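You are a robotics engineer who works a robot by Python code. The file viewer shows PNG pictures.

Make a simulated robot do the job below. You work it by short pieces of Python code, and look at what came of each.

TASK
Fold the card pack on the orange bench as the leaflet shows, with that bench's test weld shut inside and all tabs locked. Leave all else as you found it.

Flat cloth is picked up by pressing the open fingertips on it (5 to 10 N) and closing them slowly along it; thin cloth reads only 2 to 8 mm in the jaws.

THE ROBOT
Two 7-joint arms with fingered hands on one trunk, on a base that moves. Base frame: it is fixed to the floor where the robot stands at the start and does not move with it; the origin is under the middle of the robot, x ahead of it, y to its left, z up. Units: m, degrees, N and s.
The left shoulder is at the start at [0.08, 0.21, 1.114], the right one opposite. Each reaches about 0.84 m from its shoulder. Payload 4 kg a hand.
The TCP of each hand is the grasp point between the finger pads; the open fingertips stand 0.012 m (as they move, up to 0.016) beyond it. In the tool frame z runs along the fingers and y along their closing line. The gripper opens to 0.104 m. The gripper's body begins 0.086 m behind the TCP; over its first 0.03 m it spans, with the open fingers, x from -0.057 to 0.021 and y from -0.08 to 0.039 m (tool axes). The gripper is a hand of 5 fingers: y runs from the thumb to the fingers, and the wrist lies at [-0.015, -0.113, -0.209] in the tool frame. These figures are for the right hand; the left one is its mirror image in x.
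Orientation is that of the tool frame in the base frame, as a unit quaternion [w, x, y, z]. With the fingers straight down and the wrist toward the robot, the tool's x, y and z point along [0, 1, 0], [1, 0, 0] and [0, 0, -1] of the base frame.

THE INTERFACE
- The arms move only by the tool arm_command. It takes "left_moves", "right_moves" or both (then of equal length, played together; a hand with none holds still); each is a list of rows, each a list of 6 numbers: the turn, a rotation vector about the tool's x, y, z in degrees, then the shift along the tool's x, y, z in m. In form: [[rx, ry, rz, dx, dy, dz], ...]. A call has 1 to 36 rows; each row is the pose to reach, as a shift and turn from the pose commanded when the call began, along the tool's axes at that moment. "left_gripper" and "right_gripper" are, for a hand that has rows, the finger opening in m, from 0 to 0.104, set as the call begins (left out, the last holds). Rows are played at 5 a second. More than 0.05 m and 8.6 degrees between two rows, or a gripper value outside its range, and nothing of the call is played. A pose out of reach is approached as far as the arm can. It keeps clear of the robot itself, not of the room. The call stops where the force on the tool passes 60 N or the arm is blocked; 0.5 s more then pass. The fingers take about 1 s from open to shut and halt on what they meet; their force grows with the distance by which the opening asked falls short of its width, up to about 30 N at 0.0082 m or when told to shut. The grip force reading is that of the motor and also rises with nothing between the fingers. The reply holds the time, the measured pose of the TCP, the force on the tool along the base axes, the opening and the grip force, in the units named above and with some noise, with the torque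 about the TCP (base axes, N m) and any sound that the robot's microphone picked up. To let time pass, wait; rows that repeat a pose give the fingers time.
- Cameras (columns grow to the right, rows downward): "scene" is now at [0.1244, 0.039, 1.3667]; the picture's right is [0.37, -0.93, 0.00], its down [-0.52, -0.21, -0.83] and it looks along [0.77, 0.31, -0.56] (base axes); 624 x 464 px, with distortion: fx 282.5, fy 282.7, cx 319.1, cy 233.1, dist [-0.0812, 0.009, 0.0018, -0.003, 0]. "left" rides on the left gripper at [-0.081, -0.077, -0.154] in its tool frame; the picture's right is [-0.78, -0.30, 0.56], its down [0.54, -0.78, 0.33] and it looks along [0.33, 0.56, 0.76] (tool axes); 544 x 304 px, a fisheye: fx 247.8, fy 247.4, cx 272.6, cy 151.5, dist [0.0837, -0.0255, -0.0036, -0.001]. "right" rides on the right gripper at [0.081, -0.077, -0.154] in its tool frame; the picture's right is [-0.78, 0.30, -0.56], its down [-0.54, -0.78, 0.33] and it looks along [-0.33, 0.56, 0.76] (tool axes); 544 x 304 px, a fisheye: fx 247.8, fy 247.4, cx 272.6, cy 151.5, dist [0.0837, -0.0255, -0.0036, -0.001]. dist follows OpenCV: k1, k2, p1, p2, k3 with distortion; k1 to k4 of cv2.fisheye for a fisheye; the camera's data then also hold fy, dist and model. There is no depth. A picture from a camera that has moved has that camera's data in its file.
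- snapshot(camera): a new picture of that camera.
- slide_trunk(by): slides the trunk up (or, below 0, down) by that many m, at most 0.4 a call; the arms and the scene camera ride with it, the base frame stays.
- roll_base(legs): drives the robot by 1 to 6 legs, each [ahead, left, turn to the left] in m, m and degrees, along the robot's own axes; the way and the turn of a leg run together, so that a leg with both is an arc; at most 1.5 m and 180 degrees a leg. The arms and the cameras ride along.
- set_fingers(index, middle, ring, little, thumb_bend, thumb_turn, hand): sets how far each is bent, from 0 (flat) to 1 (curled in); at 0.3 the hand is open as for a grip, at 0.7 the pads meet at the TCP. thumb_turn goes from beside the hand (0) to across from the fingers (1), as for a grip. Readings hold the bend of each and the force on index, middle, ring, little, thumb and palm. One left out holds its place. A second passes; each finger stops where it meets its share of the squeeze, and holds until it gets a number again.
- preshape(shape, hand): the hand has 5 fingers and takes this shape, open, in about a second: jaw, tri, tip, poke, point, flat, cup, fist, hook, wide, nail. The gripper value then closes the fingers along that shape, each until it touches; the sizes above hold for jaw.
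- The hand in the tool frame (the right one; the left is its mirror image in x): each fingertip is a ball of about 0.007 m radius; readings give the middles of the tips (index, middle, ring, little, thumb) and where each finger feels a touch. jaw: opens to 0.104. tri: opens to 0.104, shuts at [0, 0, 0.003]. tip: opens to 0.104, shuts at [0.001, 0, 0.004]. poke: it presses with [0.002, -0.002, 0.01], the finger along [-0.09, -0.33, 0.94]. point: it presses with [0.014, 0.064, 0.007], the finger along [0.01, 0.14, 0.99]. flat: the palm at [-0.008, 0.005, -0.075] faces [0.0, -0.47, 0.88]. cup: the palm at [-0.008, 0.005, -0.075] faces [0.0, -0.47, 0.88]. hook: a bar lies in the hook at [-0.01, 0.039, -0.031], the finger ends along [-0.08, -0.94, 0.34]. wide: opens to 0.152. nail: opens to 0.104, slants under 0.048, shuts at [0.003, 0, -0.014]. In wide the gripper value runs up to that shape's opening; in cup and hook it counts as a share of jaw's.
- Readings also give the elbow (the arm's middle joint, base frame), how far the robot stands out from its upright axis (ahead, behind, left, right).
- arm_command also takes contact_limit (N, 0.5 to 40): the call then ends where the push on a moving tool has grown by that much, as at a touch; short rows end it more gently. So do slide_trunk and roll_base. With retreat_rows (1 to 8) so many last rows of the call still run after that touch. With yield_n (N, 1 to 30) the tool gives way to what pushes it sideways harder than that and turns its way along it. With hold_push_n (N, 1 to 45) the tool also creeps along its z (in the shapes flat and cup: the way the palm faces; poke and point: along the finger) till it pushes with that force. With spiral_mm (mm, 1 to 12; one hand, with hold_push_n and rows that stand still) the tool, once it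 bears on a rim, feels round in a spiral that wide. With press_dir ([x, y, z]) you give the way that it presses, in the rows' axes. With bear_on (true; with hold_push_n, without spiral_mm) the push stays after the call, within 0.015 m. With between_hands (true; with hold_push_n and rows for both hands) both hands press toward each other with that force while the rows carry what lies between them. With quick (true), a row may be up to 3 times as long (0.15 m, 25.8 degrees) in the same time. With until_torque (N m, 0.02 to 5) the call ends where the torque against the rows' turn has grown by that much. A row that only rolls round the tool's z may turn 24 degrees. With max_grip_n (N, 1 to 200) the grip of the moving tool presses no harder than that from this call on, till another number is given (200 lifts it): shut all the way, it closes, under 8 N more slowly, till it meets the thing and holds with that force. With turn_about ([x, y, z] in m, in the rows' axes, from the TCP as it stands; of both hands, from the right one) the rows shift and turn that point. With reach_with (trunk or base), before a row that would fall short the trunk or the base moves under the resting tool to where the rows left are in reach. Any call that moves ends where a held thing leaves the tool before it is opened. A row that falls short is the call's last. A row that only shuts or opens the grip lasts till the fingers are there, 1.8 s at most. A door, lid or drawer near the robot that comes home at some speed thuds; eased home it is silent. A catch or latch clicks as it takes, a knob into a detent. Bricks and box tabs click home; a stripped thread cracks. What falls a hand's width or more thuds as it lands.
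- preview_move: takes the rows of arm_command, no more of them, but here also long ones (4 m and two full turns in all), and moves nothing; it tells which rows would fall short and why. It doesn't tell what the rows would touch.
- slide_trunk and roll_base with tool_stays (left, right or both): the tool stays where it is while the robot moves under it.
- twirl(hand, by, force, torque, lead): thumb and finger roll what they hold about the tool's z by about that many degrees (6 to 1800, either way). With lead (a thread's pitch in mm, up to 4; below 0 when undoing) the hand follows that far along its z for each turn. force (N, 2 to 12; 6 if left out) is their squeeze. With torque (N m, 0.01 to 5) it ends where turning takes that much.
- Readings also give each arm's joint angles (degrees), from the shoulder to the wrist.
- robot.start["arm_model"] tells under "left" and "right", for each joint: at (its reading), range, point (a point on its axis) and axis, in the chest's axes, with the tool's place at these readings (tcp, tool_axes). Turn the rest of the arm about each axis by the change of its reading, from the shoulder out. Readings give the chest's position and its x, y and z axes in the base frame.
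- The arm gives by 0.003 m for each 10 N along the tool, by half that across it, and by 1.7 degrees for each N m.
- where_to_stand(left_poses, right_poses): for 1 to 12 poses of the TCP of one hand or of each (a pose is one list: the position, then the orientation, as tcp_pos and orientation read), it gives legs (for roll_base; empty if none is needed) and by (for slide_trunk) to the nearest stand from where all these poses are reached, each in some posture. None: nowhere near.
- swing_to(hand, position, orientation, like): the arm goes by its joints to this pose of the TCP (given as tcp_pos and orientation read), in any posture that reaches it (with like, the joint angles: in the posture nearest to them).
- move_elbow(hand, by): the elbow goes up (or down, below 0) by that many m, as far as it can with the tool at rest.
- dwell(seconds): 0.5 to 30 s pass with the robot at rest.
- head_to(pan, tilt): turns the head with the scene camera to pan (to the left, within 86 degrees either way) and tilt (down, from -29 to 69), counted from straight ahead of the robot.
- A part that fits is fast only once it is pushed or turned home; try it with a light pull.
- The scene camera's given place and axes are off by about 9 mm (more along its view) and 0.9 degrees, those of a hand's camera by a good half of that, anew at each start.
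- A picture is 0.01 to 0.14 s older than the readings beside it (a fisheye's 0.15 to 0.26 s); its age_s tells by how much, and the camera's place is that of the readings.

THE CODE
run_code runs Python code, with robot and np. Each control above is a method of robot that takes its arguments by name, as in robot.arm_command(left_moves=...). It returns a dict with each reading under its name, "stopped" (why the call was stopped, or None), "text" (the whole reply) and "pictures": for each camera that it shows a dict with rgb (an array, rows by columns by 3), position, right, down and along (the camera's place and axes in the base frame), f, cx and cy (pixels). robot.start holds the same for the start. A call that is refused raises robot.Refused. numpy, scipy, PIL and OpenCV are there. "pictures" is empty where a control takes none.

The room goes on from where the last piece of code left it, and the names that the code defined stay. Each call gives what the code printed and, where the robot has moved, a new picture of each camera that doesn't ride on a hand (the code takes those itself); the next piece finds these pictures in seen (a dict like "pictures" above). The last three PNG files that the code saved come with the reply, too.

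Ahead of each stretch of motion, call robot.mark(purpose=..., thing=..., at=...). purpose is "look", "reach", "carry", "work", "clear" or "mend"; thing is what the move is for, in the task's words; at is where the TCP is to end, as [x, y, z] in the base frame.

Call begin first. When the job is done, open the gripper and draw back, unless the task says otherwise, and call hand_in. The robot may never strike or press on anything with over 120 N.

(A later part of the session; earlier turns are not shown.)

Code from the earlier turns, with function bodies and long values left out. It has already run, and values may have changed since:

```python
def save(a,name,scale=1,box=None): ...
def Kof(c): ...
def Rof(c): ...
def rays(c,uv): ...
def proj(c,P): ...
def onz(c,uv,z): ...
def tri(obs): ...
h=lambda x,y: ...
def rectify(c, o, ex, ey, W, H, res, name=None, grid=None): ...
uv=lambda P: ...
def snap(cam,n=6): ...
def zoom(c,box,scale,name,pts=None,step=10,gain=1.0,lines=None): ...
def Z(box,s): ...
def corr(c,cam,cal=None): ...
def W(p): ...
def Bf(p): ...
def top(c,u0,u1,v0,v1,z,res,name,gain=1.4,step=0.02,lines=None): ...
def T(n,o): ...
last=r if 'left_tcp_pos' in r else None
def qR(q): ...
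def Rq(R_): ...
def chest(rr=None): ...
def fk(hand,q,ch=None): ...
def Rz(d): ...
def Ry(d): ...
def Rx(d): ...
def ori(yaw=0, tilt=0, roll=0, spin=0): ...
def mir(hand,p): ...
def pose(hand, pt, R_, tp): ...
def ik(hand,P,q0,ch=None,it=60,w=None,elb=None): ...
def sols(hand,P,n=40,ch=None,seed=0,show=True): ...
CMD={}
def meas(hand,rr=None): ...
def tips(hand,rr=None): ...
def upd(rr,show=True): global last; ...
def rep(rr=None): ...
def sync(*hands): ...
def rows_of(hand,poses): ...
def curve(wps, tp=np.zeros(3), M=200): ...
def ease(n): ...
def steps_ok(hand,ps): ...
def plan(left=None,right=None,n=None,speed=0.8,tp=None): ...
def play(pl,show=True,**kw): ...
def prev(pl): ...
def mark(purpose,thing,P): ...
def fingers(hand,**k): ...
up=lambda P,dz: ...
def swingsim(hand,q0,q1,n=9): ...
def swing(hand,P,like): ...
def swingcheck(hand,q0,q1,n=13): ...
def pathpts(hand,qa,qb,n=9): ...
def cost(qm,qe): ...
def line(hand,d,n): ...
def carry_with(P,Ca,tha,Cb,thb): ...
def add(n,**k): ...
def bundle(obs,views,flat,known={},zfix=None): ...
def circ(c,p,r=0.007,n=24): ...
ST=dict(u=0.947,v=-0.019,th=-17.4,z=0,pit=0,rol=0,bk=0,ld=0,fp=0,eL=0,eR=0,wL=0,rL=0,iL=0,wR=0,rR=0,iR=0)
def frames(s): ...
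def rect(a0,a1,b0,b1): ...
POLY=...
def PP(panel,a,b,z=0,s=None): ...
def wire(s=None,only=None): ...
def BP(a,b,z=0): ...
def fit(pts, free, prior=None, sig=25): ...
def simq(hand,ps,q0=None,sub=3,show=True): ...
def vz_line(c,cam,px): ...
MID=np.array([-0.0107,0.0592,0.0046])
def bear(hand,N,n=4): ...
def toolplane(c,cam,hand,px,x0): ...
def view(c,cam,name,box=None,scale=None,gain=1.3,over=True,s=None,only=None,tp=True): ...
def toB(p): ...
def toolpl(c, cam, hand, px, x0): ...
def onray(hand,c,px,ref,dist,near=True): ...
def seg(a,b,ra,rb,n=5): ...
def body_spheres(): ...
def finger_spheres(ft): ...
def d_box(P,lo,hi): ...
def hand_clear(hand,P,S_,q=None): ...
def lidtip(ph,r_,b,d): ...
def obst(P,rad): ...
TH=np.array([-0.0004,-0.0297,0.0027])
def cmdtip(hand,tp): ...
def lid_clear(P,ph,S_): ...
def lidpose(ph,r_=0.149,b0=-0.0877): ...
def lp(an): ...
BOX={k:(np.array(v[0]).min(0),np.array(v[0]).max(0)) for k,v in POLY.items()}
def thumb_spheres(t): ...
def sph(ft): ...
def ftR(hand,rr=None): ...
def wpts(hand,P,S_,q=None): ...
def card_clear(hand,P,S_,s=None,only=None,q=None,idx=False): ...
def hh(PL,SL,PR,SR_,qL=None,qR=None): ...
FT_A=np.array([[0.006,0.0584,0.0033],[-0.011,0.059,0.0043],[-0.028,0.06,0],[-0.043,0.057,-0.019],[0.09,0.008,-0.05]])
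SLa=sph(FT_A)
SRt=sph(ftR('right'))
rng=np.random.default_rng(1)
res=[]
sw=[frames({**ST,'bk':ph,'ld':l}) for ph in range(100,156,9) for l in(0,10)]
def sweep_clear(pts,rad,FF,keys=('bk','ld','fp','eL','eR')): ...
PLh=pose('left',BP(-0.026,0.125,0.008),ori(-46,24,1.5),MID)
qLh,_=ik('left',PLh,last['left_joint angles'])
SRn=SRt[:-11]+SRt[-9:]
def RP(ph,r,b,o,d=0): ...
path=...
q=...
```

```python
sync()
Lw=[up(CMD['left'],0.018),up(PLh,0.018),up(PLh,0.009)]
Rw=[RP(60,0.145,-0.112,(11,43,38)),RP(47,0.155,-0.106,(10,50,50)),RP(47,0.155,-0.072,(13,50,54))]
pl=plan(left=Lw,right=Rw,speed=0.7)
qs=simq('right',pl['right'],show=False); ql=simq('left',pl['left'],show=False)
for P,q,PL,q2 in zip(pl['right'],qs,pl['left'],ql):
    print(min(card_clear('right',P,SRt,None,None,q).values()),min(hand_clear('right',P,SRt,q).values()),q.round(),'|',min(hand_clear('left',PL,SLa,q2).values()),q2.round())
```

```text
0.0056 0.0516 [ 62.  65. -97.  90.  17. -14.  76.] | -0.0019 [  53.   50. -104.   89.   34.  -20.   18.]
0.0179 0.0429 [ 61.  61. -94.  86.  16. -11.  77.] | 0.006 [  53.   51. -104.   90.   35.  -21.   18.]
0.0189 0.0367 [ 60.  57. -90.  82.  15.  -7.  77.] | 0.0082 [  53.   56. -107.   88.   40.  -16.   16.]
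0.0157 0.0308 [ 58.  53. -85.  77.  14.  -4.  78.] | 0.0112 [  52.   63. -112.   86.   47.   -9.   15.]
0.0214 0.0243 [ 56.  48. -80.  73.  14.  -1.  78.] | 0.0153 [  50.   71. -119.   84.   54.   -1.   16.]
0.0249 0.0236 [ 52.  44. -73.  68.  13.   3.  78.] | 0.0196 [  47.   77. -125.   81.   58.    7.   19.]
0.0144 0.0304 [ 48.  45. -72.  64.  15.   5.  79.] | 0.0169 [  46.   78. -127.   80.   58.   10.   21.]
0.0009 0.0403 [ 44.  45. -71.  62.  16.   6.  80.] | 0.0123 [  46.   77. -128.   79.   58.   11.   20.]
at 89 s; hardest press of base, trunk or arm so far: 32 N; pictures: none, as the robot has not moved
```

```python
pl=plan(left=Lw,right=Rw,n=11)
mark('reach','card pack: hold it by the left wing, right thumb behind the lid to overfold the back wall',Rw[-1])
play(pl)
print([toB(t).round(4).tolist() for t in tips('left')]); print(toB(tips('right')[4]).round(4))
```

```text
t 92.4 stopped: None
  > left_touch: [[-0.0064, 0.0559, 0.0081], [0.0072, 0.0624, 0.011], -, -, -]
  > left joints allow a turn about the tool's z of: [290.0, -210.0]
  > right joints allow a turn about the tool's z of: [150.0, -70.0]
  > hardest press of base, trunk or arm so far: 32 N
  > stops so far: 1
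left [0.9211 0.1375 0.7898] err [-1.8  0.3 -9.5] 2.4deg F [-1.2  1.9  4.4] ff [1.6, 3.4, 0.0, 0.0, 0.1, 0.0] q [45, 78, -129, 80, 62, 9, 17] elb [0.64 0.44 1.13]
right [ 1.0812 -0.1752  0.931 ] err [0.9 1.4 0.5] 0.3deg F [-0.5 -0.  -0.3] ff [0.1, 0.0, 0.0, 0.0, 0.2, 0.1] q [45, 45, -71, 63, 18, 6, 78] elb [ 0.57 -0.36  0.97]
[[-0.0348, 0.1092, 0.0059], [-0.0275, 0.1243, 0.0066], [-0.0218, 0.1404, 0.0097], [-0.0272, 0.1591, 0.026], [-0.1247, 0.0512, 0.0346]]
[ 0.1732 -0.0699  0.1144]
at 92 s; hardest press of base, trunk or arm so far: 32 N; pictures: scene
```

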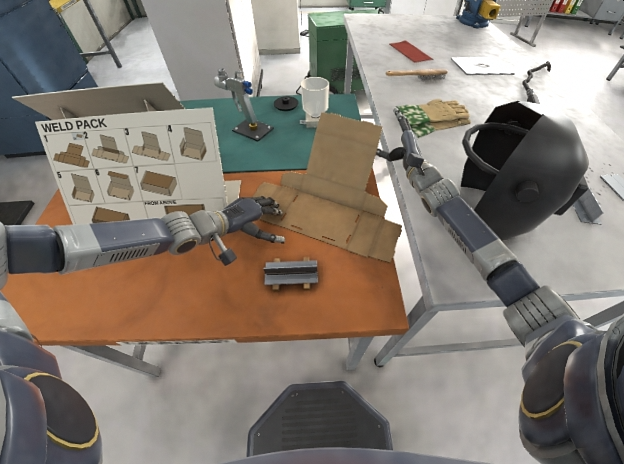

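```python
mark('work','card pack: hold it down by the left wing',CMD['left'])
bear('left',30,n=3)
print([toB(t).round(4).tolist() for t in tips('left')])
S18=snap('scene'); zs=view(S18,'scene','s.png')
L18=snap('left'); zl=view(L18,'left','l.png',box=(0,0,544,304))
```

```text
t 93.6 stopped: None
  > left_mean force: [-5.07, 2.22, 15.38]
  > left_touch: [[-0.0061, 0.0603, 0.0047], [0.008, 0.0661, 0.0089], [0.0268, 0.0579, 0.0052], -, -]
  > right_mean force: [0.15, -0.41, -0.16]
  > left joints allow a turn about the tool's z of: [290.0, -210.0]
  > hardest press of base, trunk or arm so far: 32 N
  > stops so far: 1
left [0.9211 0.1383 0.784 ] err [-0.   0.9 -5.8] 2.5deg F [-5.8  3.8 19.1] ff [8.7, 9.4, 0.8, 0.0, 0.0, 0.0] q [45, 76, -129, 77, 61, 12, 17] elb [0.64 0.44 1.12]
right [ 1.0799 -0.1748  0.9309] err [-0.4  1.7  0.4] 0.4deg F [-0.4 -0.4  0.4] ff [0.0, 0.0, 0.0, 0.1, 0.3, 0.1] q [45, 45, -71, 63, 18, 6, 78] elb [ 0.57 -0.36  0.97]
[[-0.0328, 0.1091, 0.0058], [-0.0246, 0.1241, 0.0072], [-0.0232, 0.1414, 0.0063], [-0.0292, 0.1604, 0.0221], [-0.1271, 0.0527, 0.0283]]
at 94 s; hardest press of base, trunk or arm so far: 32 N; pictures: scene, s.png, l.png
```

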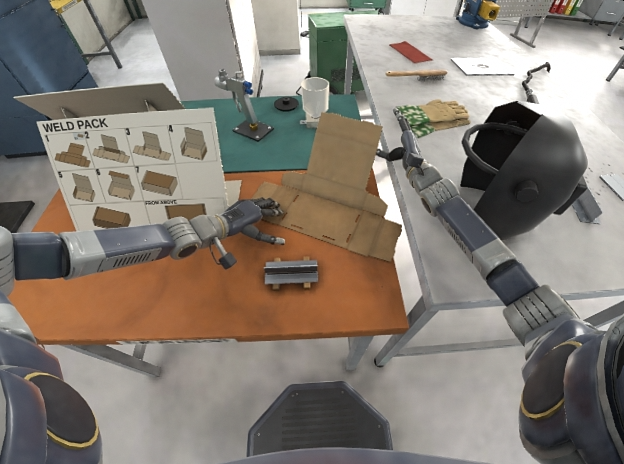

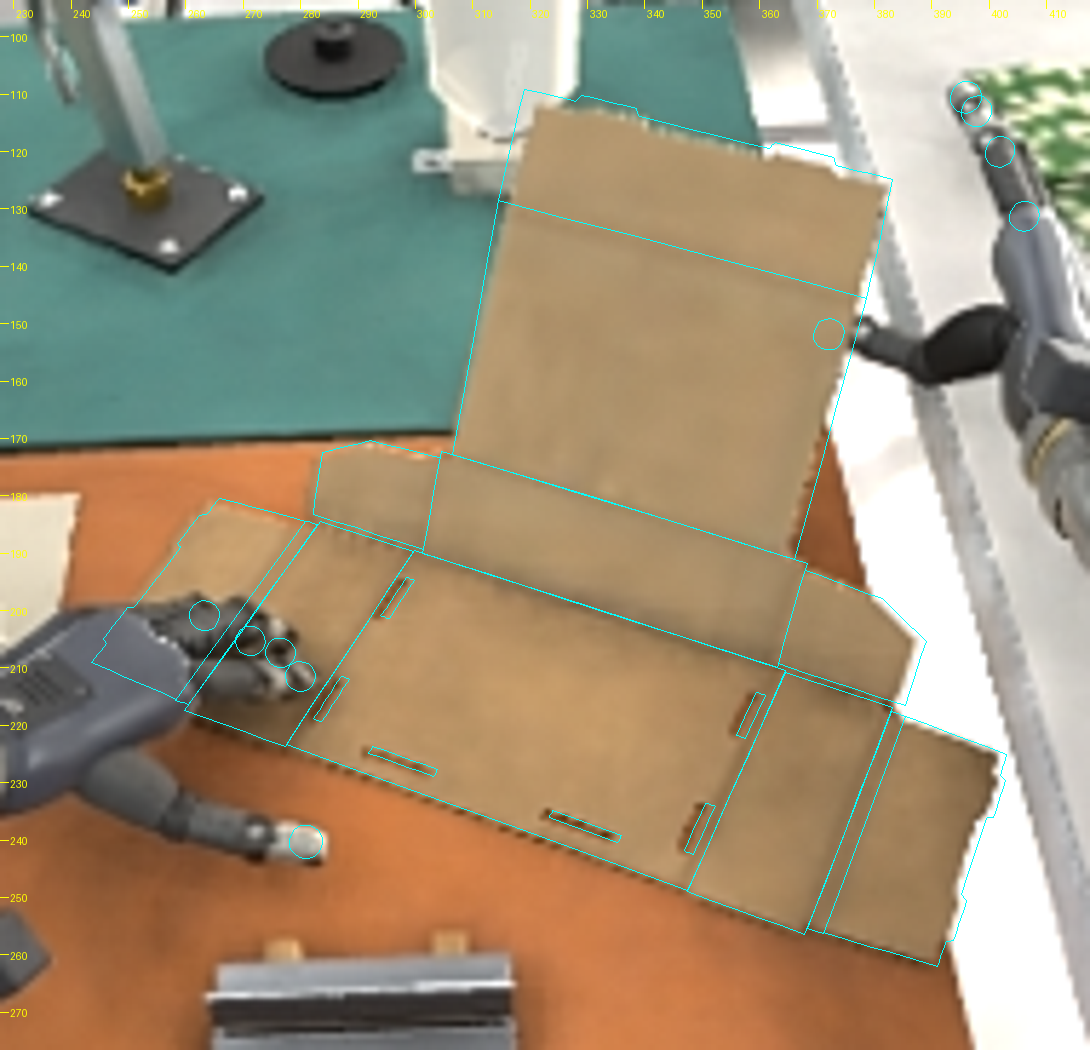

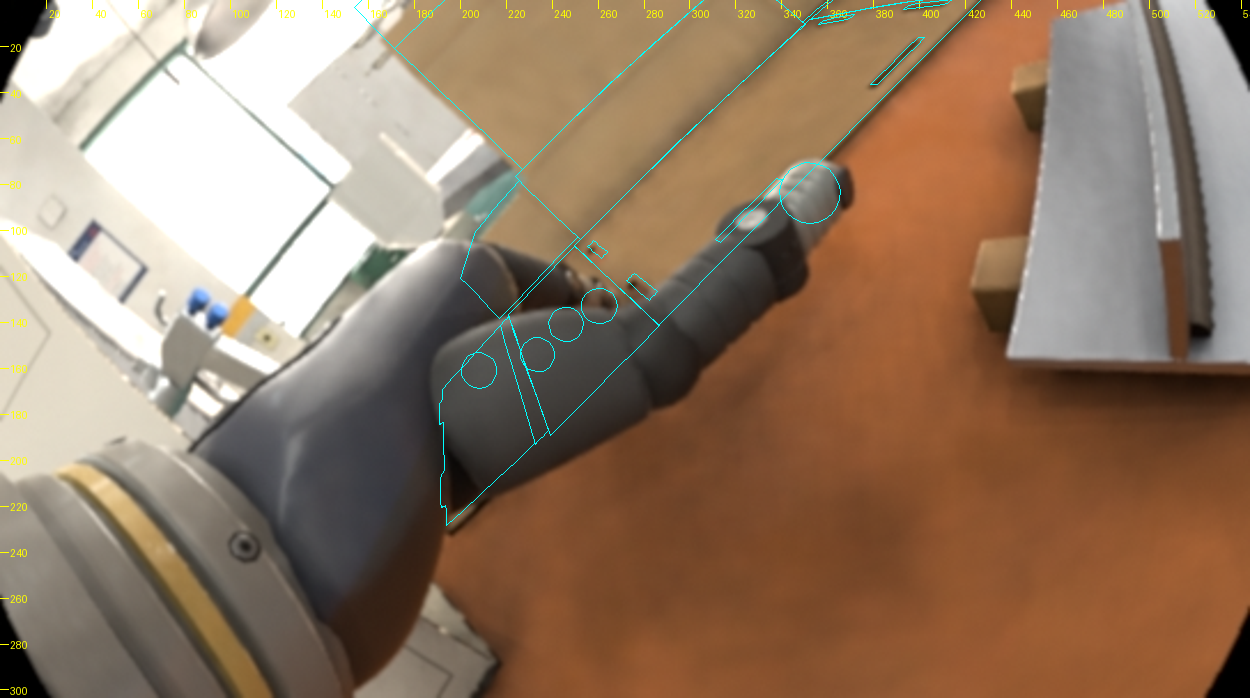

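```python
print([l for l in last['text'].split('\n') if 'press' in l])
Rw=[RP(68,0.155,-0.068,(18,47,55)),RP(90,0.152,-0.066,(24,42,48)),RP(110,0.145,-0.063,(29,37,39)),RP(124,0.14,-0.06,(32,31,33))]
pl=plan(right=Rw,speed=0.5,tp=TH); print(len(pl['right']))
qs=simq('right',pl['right'],show=False)
print([min(hand_clear('right',P,SRt,q).values()) for P,q in zip(pl['right'],qs)], qs[-1].round())
mark('work','card pack: overfold the back wall so that it stays upright',Rw[-1])
play(pl)
S19=snap('scene'); R19=snap('right'); L19=snap('left')
ST.update(bk=122,ld=9)
zs=view(S19,'scene','s.png'); zr=view(R19,'right','r.png',box=(0,0,544,304)); zl=view(L19,'left','l.png',box=(0,0,544,304))
```

```text
['left_still pressing with: 30', 'hardest press of base, trunk or arm so far: 32 N']
12
[0.0418, 0.0435, 0.0463, 0.0501, 0.052, 0.0537, 0.0593, 0.0658, 0.0716, 0.0763, 0.0801, 0.0821] [  54.   77. -111.   91.   21.    3.   89.]
t 97.3 stopped: None
  > left_touch: [[-0.0061, 0.0631, 0.0036], [0.0093, 0.0689, 0.0077], [0.0266, 0.0606, 0.0041], -, -]
  > right_touch: [-, -, -, -, [0.005, -0.0358, 0.0104]]
  > right joints allow a turn about the tool's z of: [180.0, -260.0]
  > hardest press of base, trunk or arm so far: 32 N
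  > stops so far: 1
left [0.9225 0.1375 0.7802] err [ 1.4 -0.8 -3.8] 1.6deg F [-6.9  5.8 28.7] ff [12.1, 13.6, 3.1, 0.1, 0.1, 0.1] q [45, 74, -129, 76, 60, 14, 16] elb [0.64 0.44 1.12]
right [ 0.9237 -0.063   0.9336] err [-1.7  0.5  0.1] 0.1deg F [ 1.2 -0.5  1. ] ff [0.0, 0.0, 0.0, 0.0, 0.8, 0.0] q [54, 77, -111, 92, 23, 2, 87] elb [ 0.6  -0.44  1.12]
at 97 s; hardest press of base, trunk or arm so far: 32 N; pictures: scene, s.png, r.png, l.png
```

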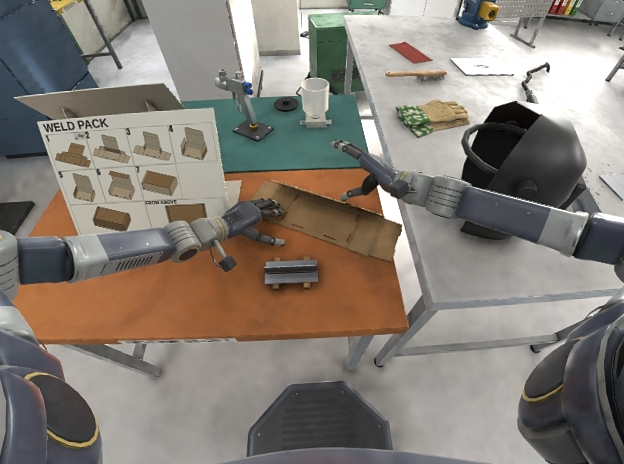

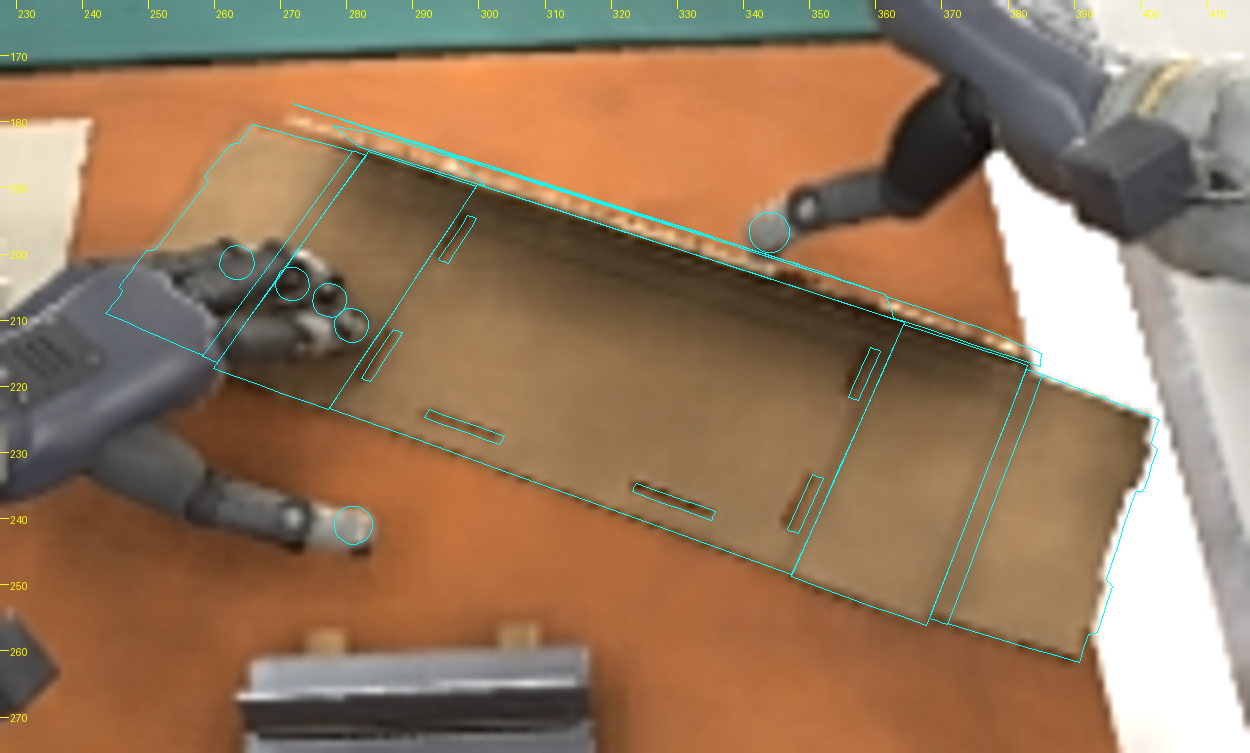

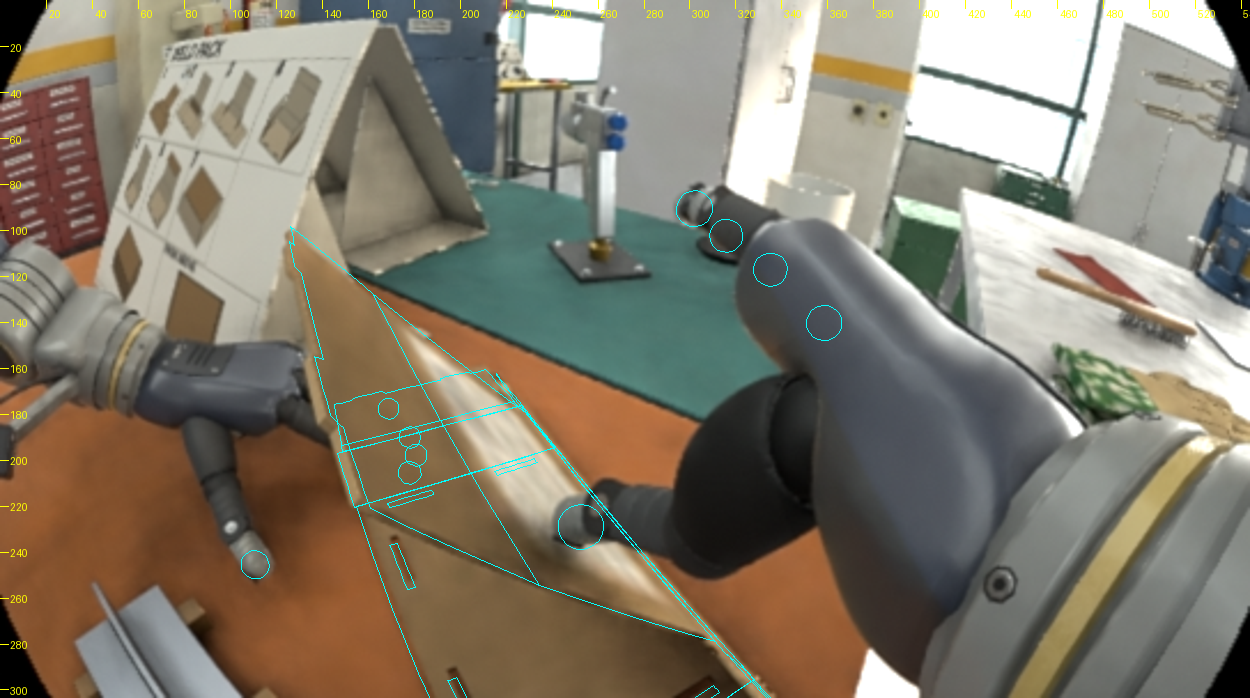

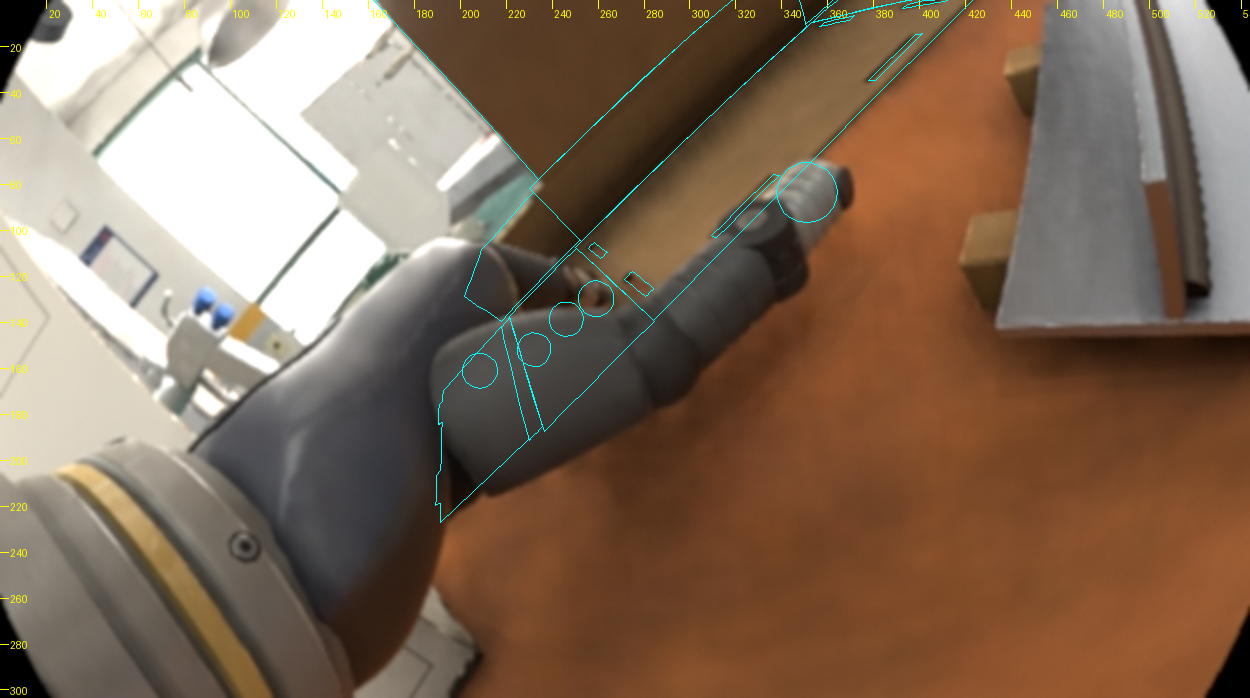

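```python
for ph in(135,145,152,156): print(ph,card_clear('left',meas('left'),sph(ftR('left')),dict(bk=ph,ld=9),('bk','ld','fp','eL')))
Rw=[RP(137,0.132,-0.058,(33,26,29)),RP(150,0.122,-0.056,(34,20,24))]
pl=plan(right=Rw,speed=0.45,tp=TH); print(len(pl['right']))
play(pl)
S20=snap('scene'); R20=snap('right'); L20=snap('left')
ST.update(bk=150,ld=9)
zs=view(S20,'scene','s.png'); zr=view(R20,'right','r.png',box=(0,0,544,304)); zl=view(L20,'left','l.png',box=(0,0,544,304))
```

```text
135 {'bk': 0.0598, 'ld': 0.0441, 'fp': 0.0535, 'eL': 0.053}
145 {'bk': 0.052, 'ld': 0.0275, 'fp': 0.0326, 'eL': 0.045}
152 {'bk': 0.0473, 'ld': 0.0194, 'fp': 0.0258, 'eL': 0.04}
156 {'bk': 0.0449, 'ld': 0.0179, 'fp': 0.018, 'eL': 0.0375}
5
t 98.7 stopped: None
  > left_touch: [[-0.0057, 0.0635, 0.0029], [0.0093, 0.07, 0.007], [0.0266, 0.0618, 0.003], -, -]
  > right_touch: [-, -, -, -, [-0.0037, -0.0342, 0.0106]]
  > right joints allow a turn about the tool's z of: [170.0, -320.0]
  > hardest press of base, trunk or arm so far: 32 N
  > stops so far: 1
left [0.9225 0.1375 0.7801] err [ 1.4 -0.8 -3.9] 1.7deg F [-7.1  6.5 28.4] ff [11.8, 13.2, 3.1, 0.1, 0.0, 0.0] q [45, 74, -129, 76, 60, 14, 16] elb [0.64 0.44 1.12]
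right [ 0.9009 -0.0398  0.8764] err [-1.5  1.6  1.2] 0.3deg F [-1.2  0.3  3. ] ff [0.1, 0.0, 0.0, 0.0, 3.1, 0.0] q [44, 84, -120, 90, 24, 0, 87] elb [ 0.64 -0.41  1.16]
at 99 s; hardest press of base, trunk or arm so far: 32 N; pictures: scene, s.png, r.png, l.png
```

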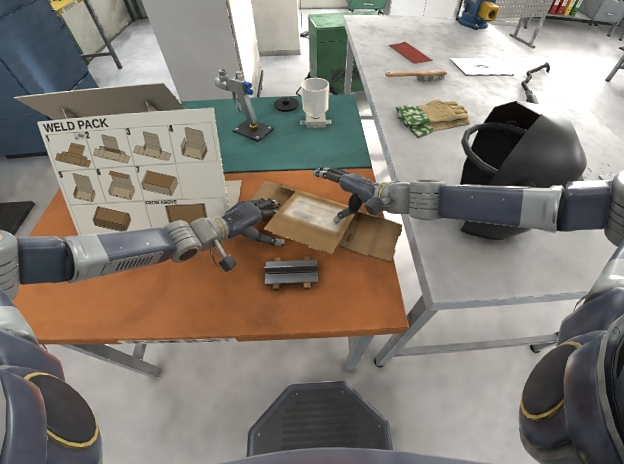

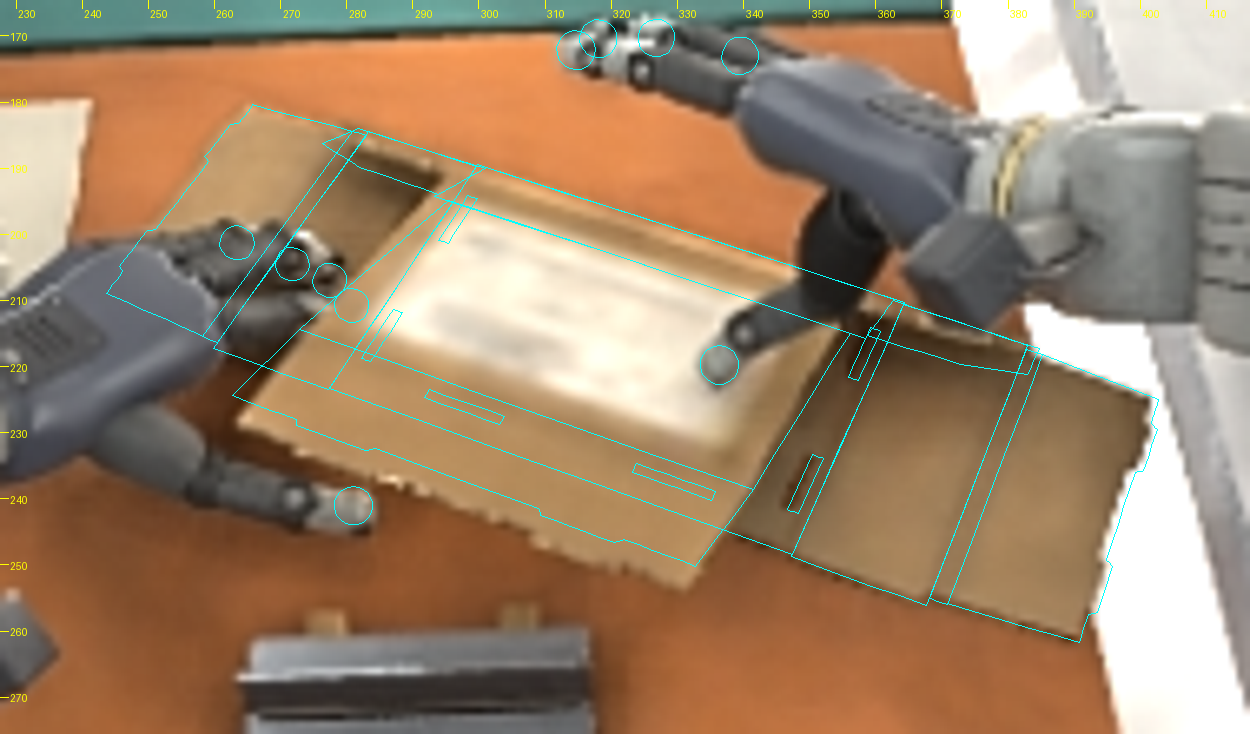

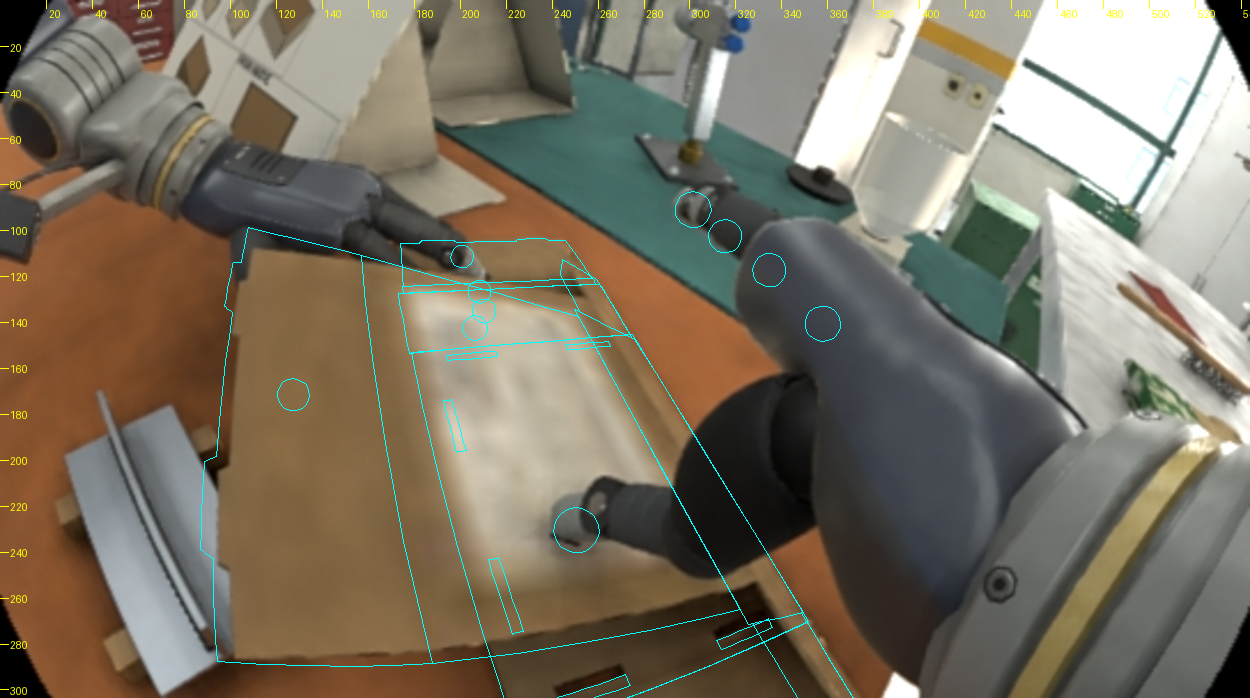

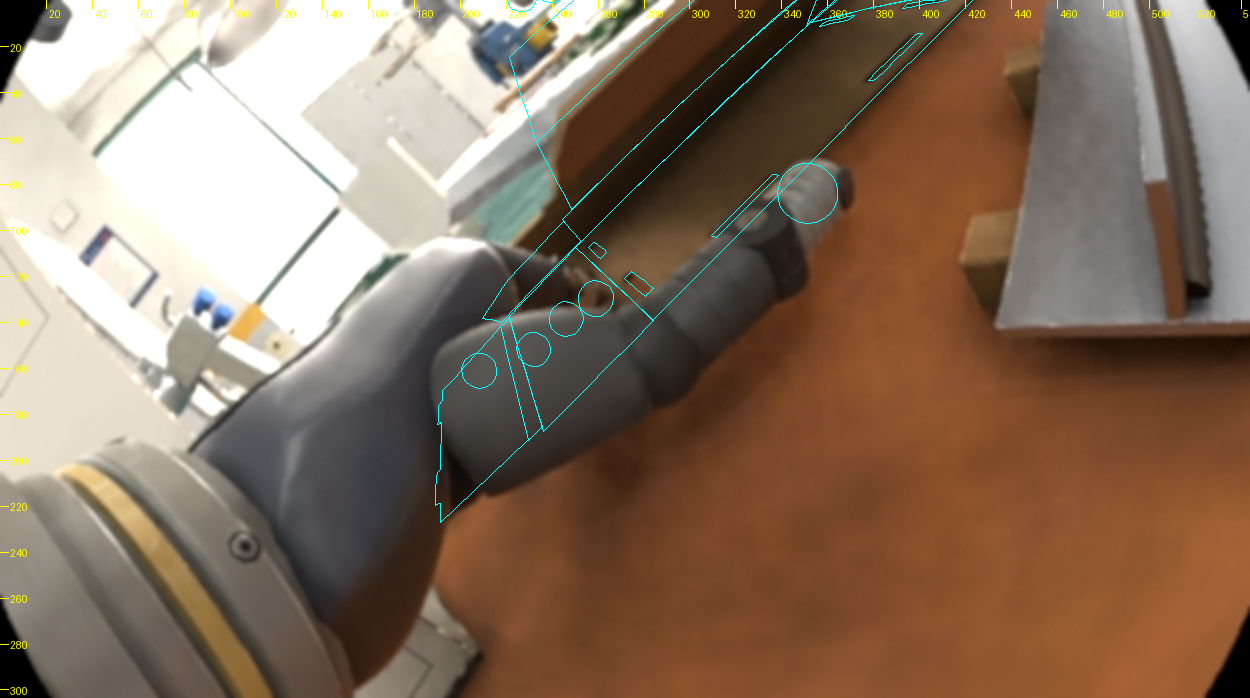

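```python
fit([(S20,'scene',zs(238,421),'fp',0.05,0.0877),(S20,'scene',zs(686,590),'fp',0.05,-0.0877),(R20,'right',zr(252,250),'fp',0.05,0.0877),(R20,'right',zr(220,660),'fp',0.05,-0.0877),(R20,'right',zr(762,560),'ld',0,-0.0877),(L20,'left',zl(558,195),'ld',0,0.0877),(L20,'left',zl(565,125),'fp',0,0.0877)][:6],['bk','ld','fp'])
zs=view(S20,'scene','s.png'); zr=view(R20,'right','r.png',box=(0,0,544,304)); zl=view(L20,'left','l.png',box=(150,0,420,180),gain=2)
```

```text
{'bk': 137.2, 'ld': 27.6, 'fp': 0.0} res [-1.1 -2.9  2.9 -2.1  1.2 -5.   6.5  9.8  1.5 14.4 -1.4 -0.5]
at 99 s; hardest press of base, trunk or arm so far: 32 N; pictures: s.png, r.png, l.png
```

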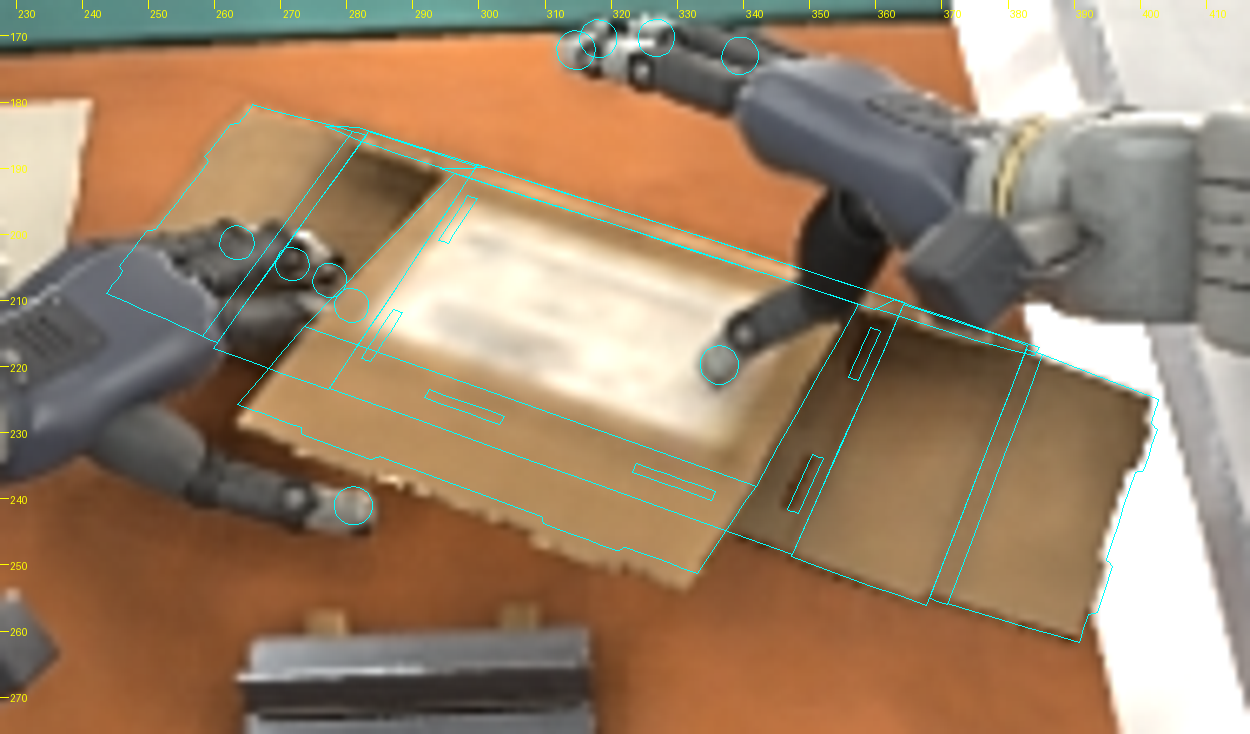

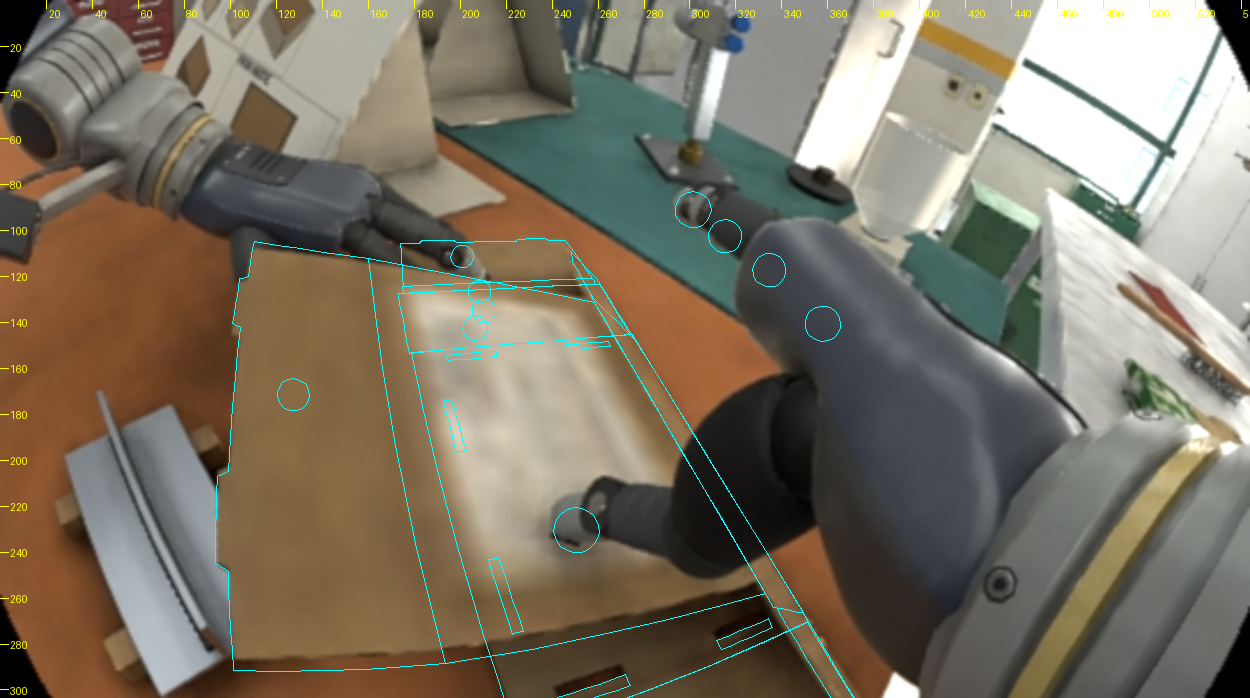

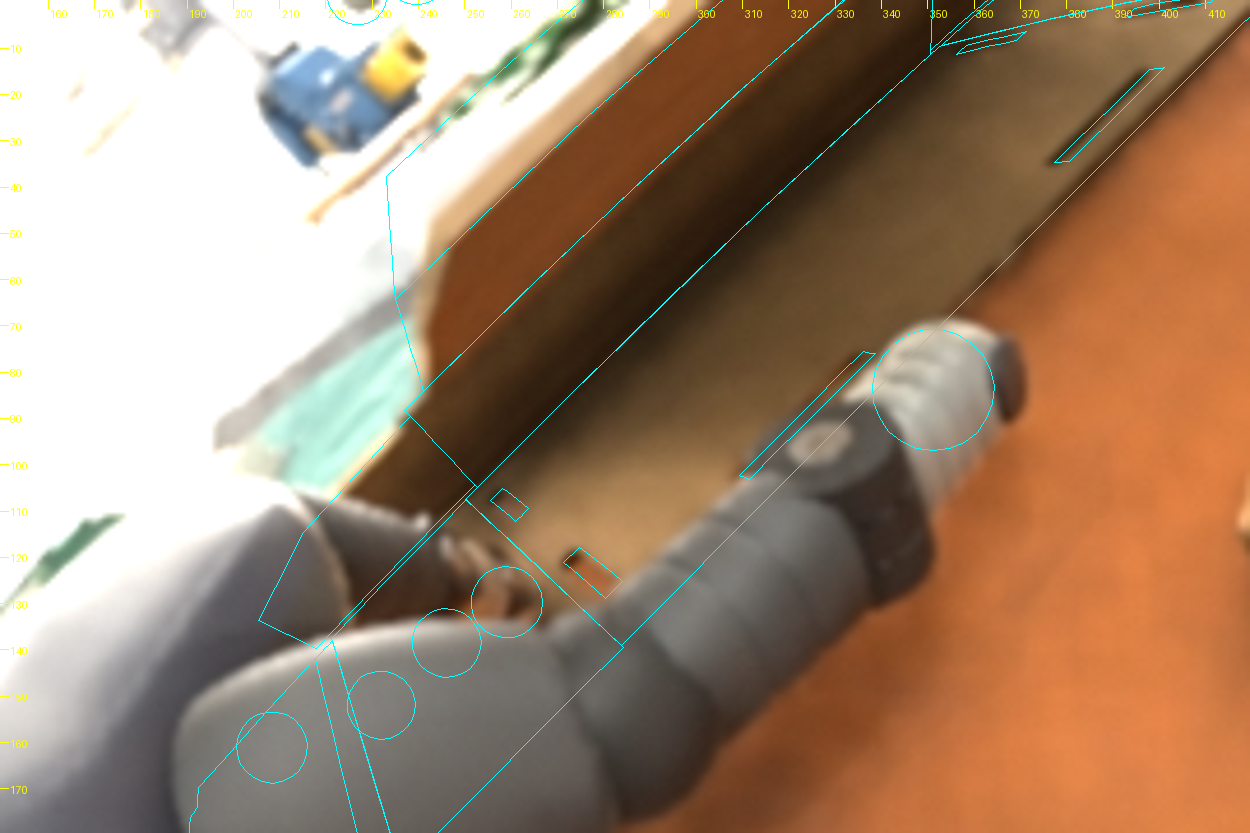

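```python
rr=upd(robot.dwell(seconds=2.0))
print(rr['right_finger forces'],rr['right_ft_force'])
```

```text
t 100.7 stopped: None
  > left_mean force: [-8.27, 3.24, 28.19]
  > left_touch: [[-0.0058, 0.0639, 0.0042], [0.009, 0.0699, 0.0073], [0.0262, 0.0611, 0.0026], -, -]
  > right_mean force: [0.0, -0.45, 3.25]
  > right_touch: [-, -, -, -, [-0.0039, -0.0341, 0.0103]]
  > hardest press of base, trunk or arm so far: 32 N
  > stops so far: 1
left [0.9225 0.1375 0.7801] err [ 1.4 -0.8 -3.9] 1.7deg F [-7.7  5.1 28.6] ff [11.8, 13.3, 3.0, 0.0, 0.0, 0.1] q [45, 74, -129, 76, 60, 14, 16] elb [0.64 0.45 1.11]
right [ 0.9011 -0.0396  0.8762] err [-1.3  1.9  1. ] 0.3deg F [-0.8 -1.5  3.2] ff [0.0, 0.0, 0.0, 0.0, 3.0, 0.0] q [44, 84, -120, 90, 24, 0, 87] elb [ 0.64 -0.41  1.16]
[0.0, 0.0, 0.0, 0.0, 3.0, 0.0] [-0.2, -1.7, 3.2]
at 101 s; hardest press of base, trunk or arm so far: 32 N; pictures: scene
```

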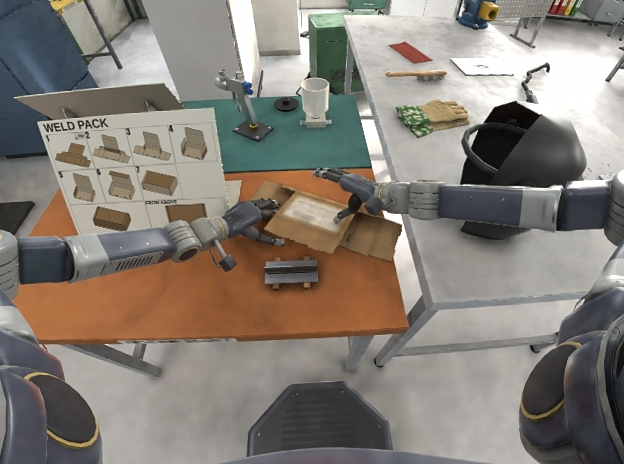

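```python
Rw=[RP(128,0.135,-0.062,(32,29,30)),RP(105,0.14,-0.07,(26,34,34)),RP(84,0.135,-0.085,(18,34,30)),RP(80,0.125,-0.118,(12,30,20))]
pl=plan(right=Rw,speed=0.6,tp=TH); print(len(pl['right']))
qs=simq('right',pl['right'],show=False)
print([min(hand_clear('right',P,SRt,q).values()) for P,q in zip(pl['right'],qs)], qs[-1].round())
mark('clear','card pack: let the back wall spring back',Rw[-1])
play(pl)
S21=snap('scene'); R21=snap('right'); L21=snap('left')
ST.update(bk=82,ld=5,fp=0)
zs=view(S21,'scene','s.png'); zr=view(R21,'right','r.png',box=(0,0,544,304)); zl=view(L21,'left','l.png',box=(0,0,544,304))
```

```text
10
[0.067, 0.0864, 0.0865, 0.0764, 0.0639, 0.0519, 0.0466, 0.0476, 0.052, 0.055] [  58.   75. -103.   90.   19.  -18.   83.]
t 103.0 stopped: None
  > left_touch: [[-0.0055, 0.0643, 0.0049], [0.0084, 0.0707, 0.0076], [0.0267, 0.0608, 0.0029], -, -]
  > right joints allow a turn about the tool's z of: [170.0, -240.0]
  > hardest press of base, trunk or arm so far: 32 N
  > stops so far: 1
left [0.9219 0.1371 0.778 ] err [ 0.8 -1.3 -6. ] 1.7deg F [-7.6  5.8 29.2] ff [12.1, 13.9, 3.4, 0.0, 0.0, 0.0] q [45, 74, -129, 76, 60, 14, 16] elb [0.63 0.44 1.11]
right [ 0.9873 -0.1639  0.9416] err [-1.3  1.4 -0.2] 0.2deg F [ 0.2 -0.2 -0.9] ff [0.0, 0.0, 0.0, 0.0, 0.0, 0.0] q [58, 76, -104, 91, 16, -18, 85] elb [ 0.58 -0.45  1.12]
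at 103 s; hardest press of base, trunk or arm so far: 32 N; pictures: scene, s.png, r.png, l.png
```

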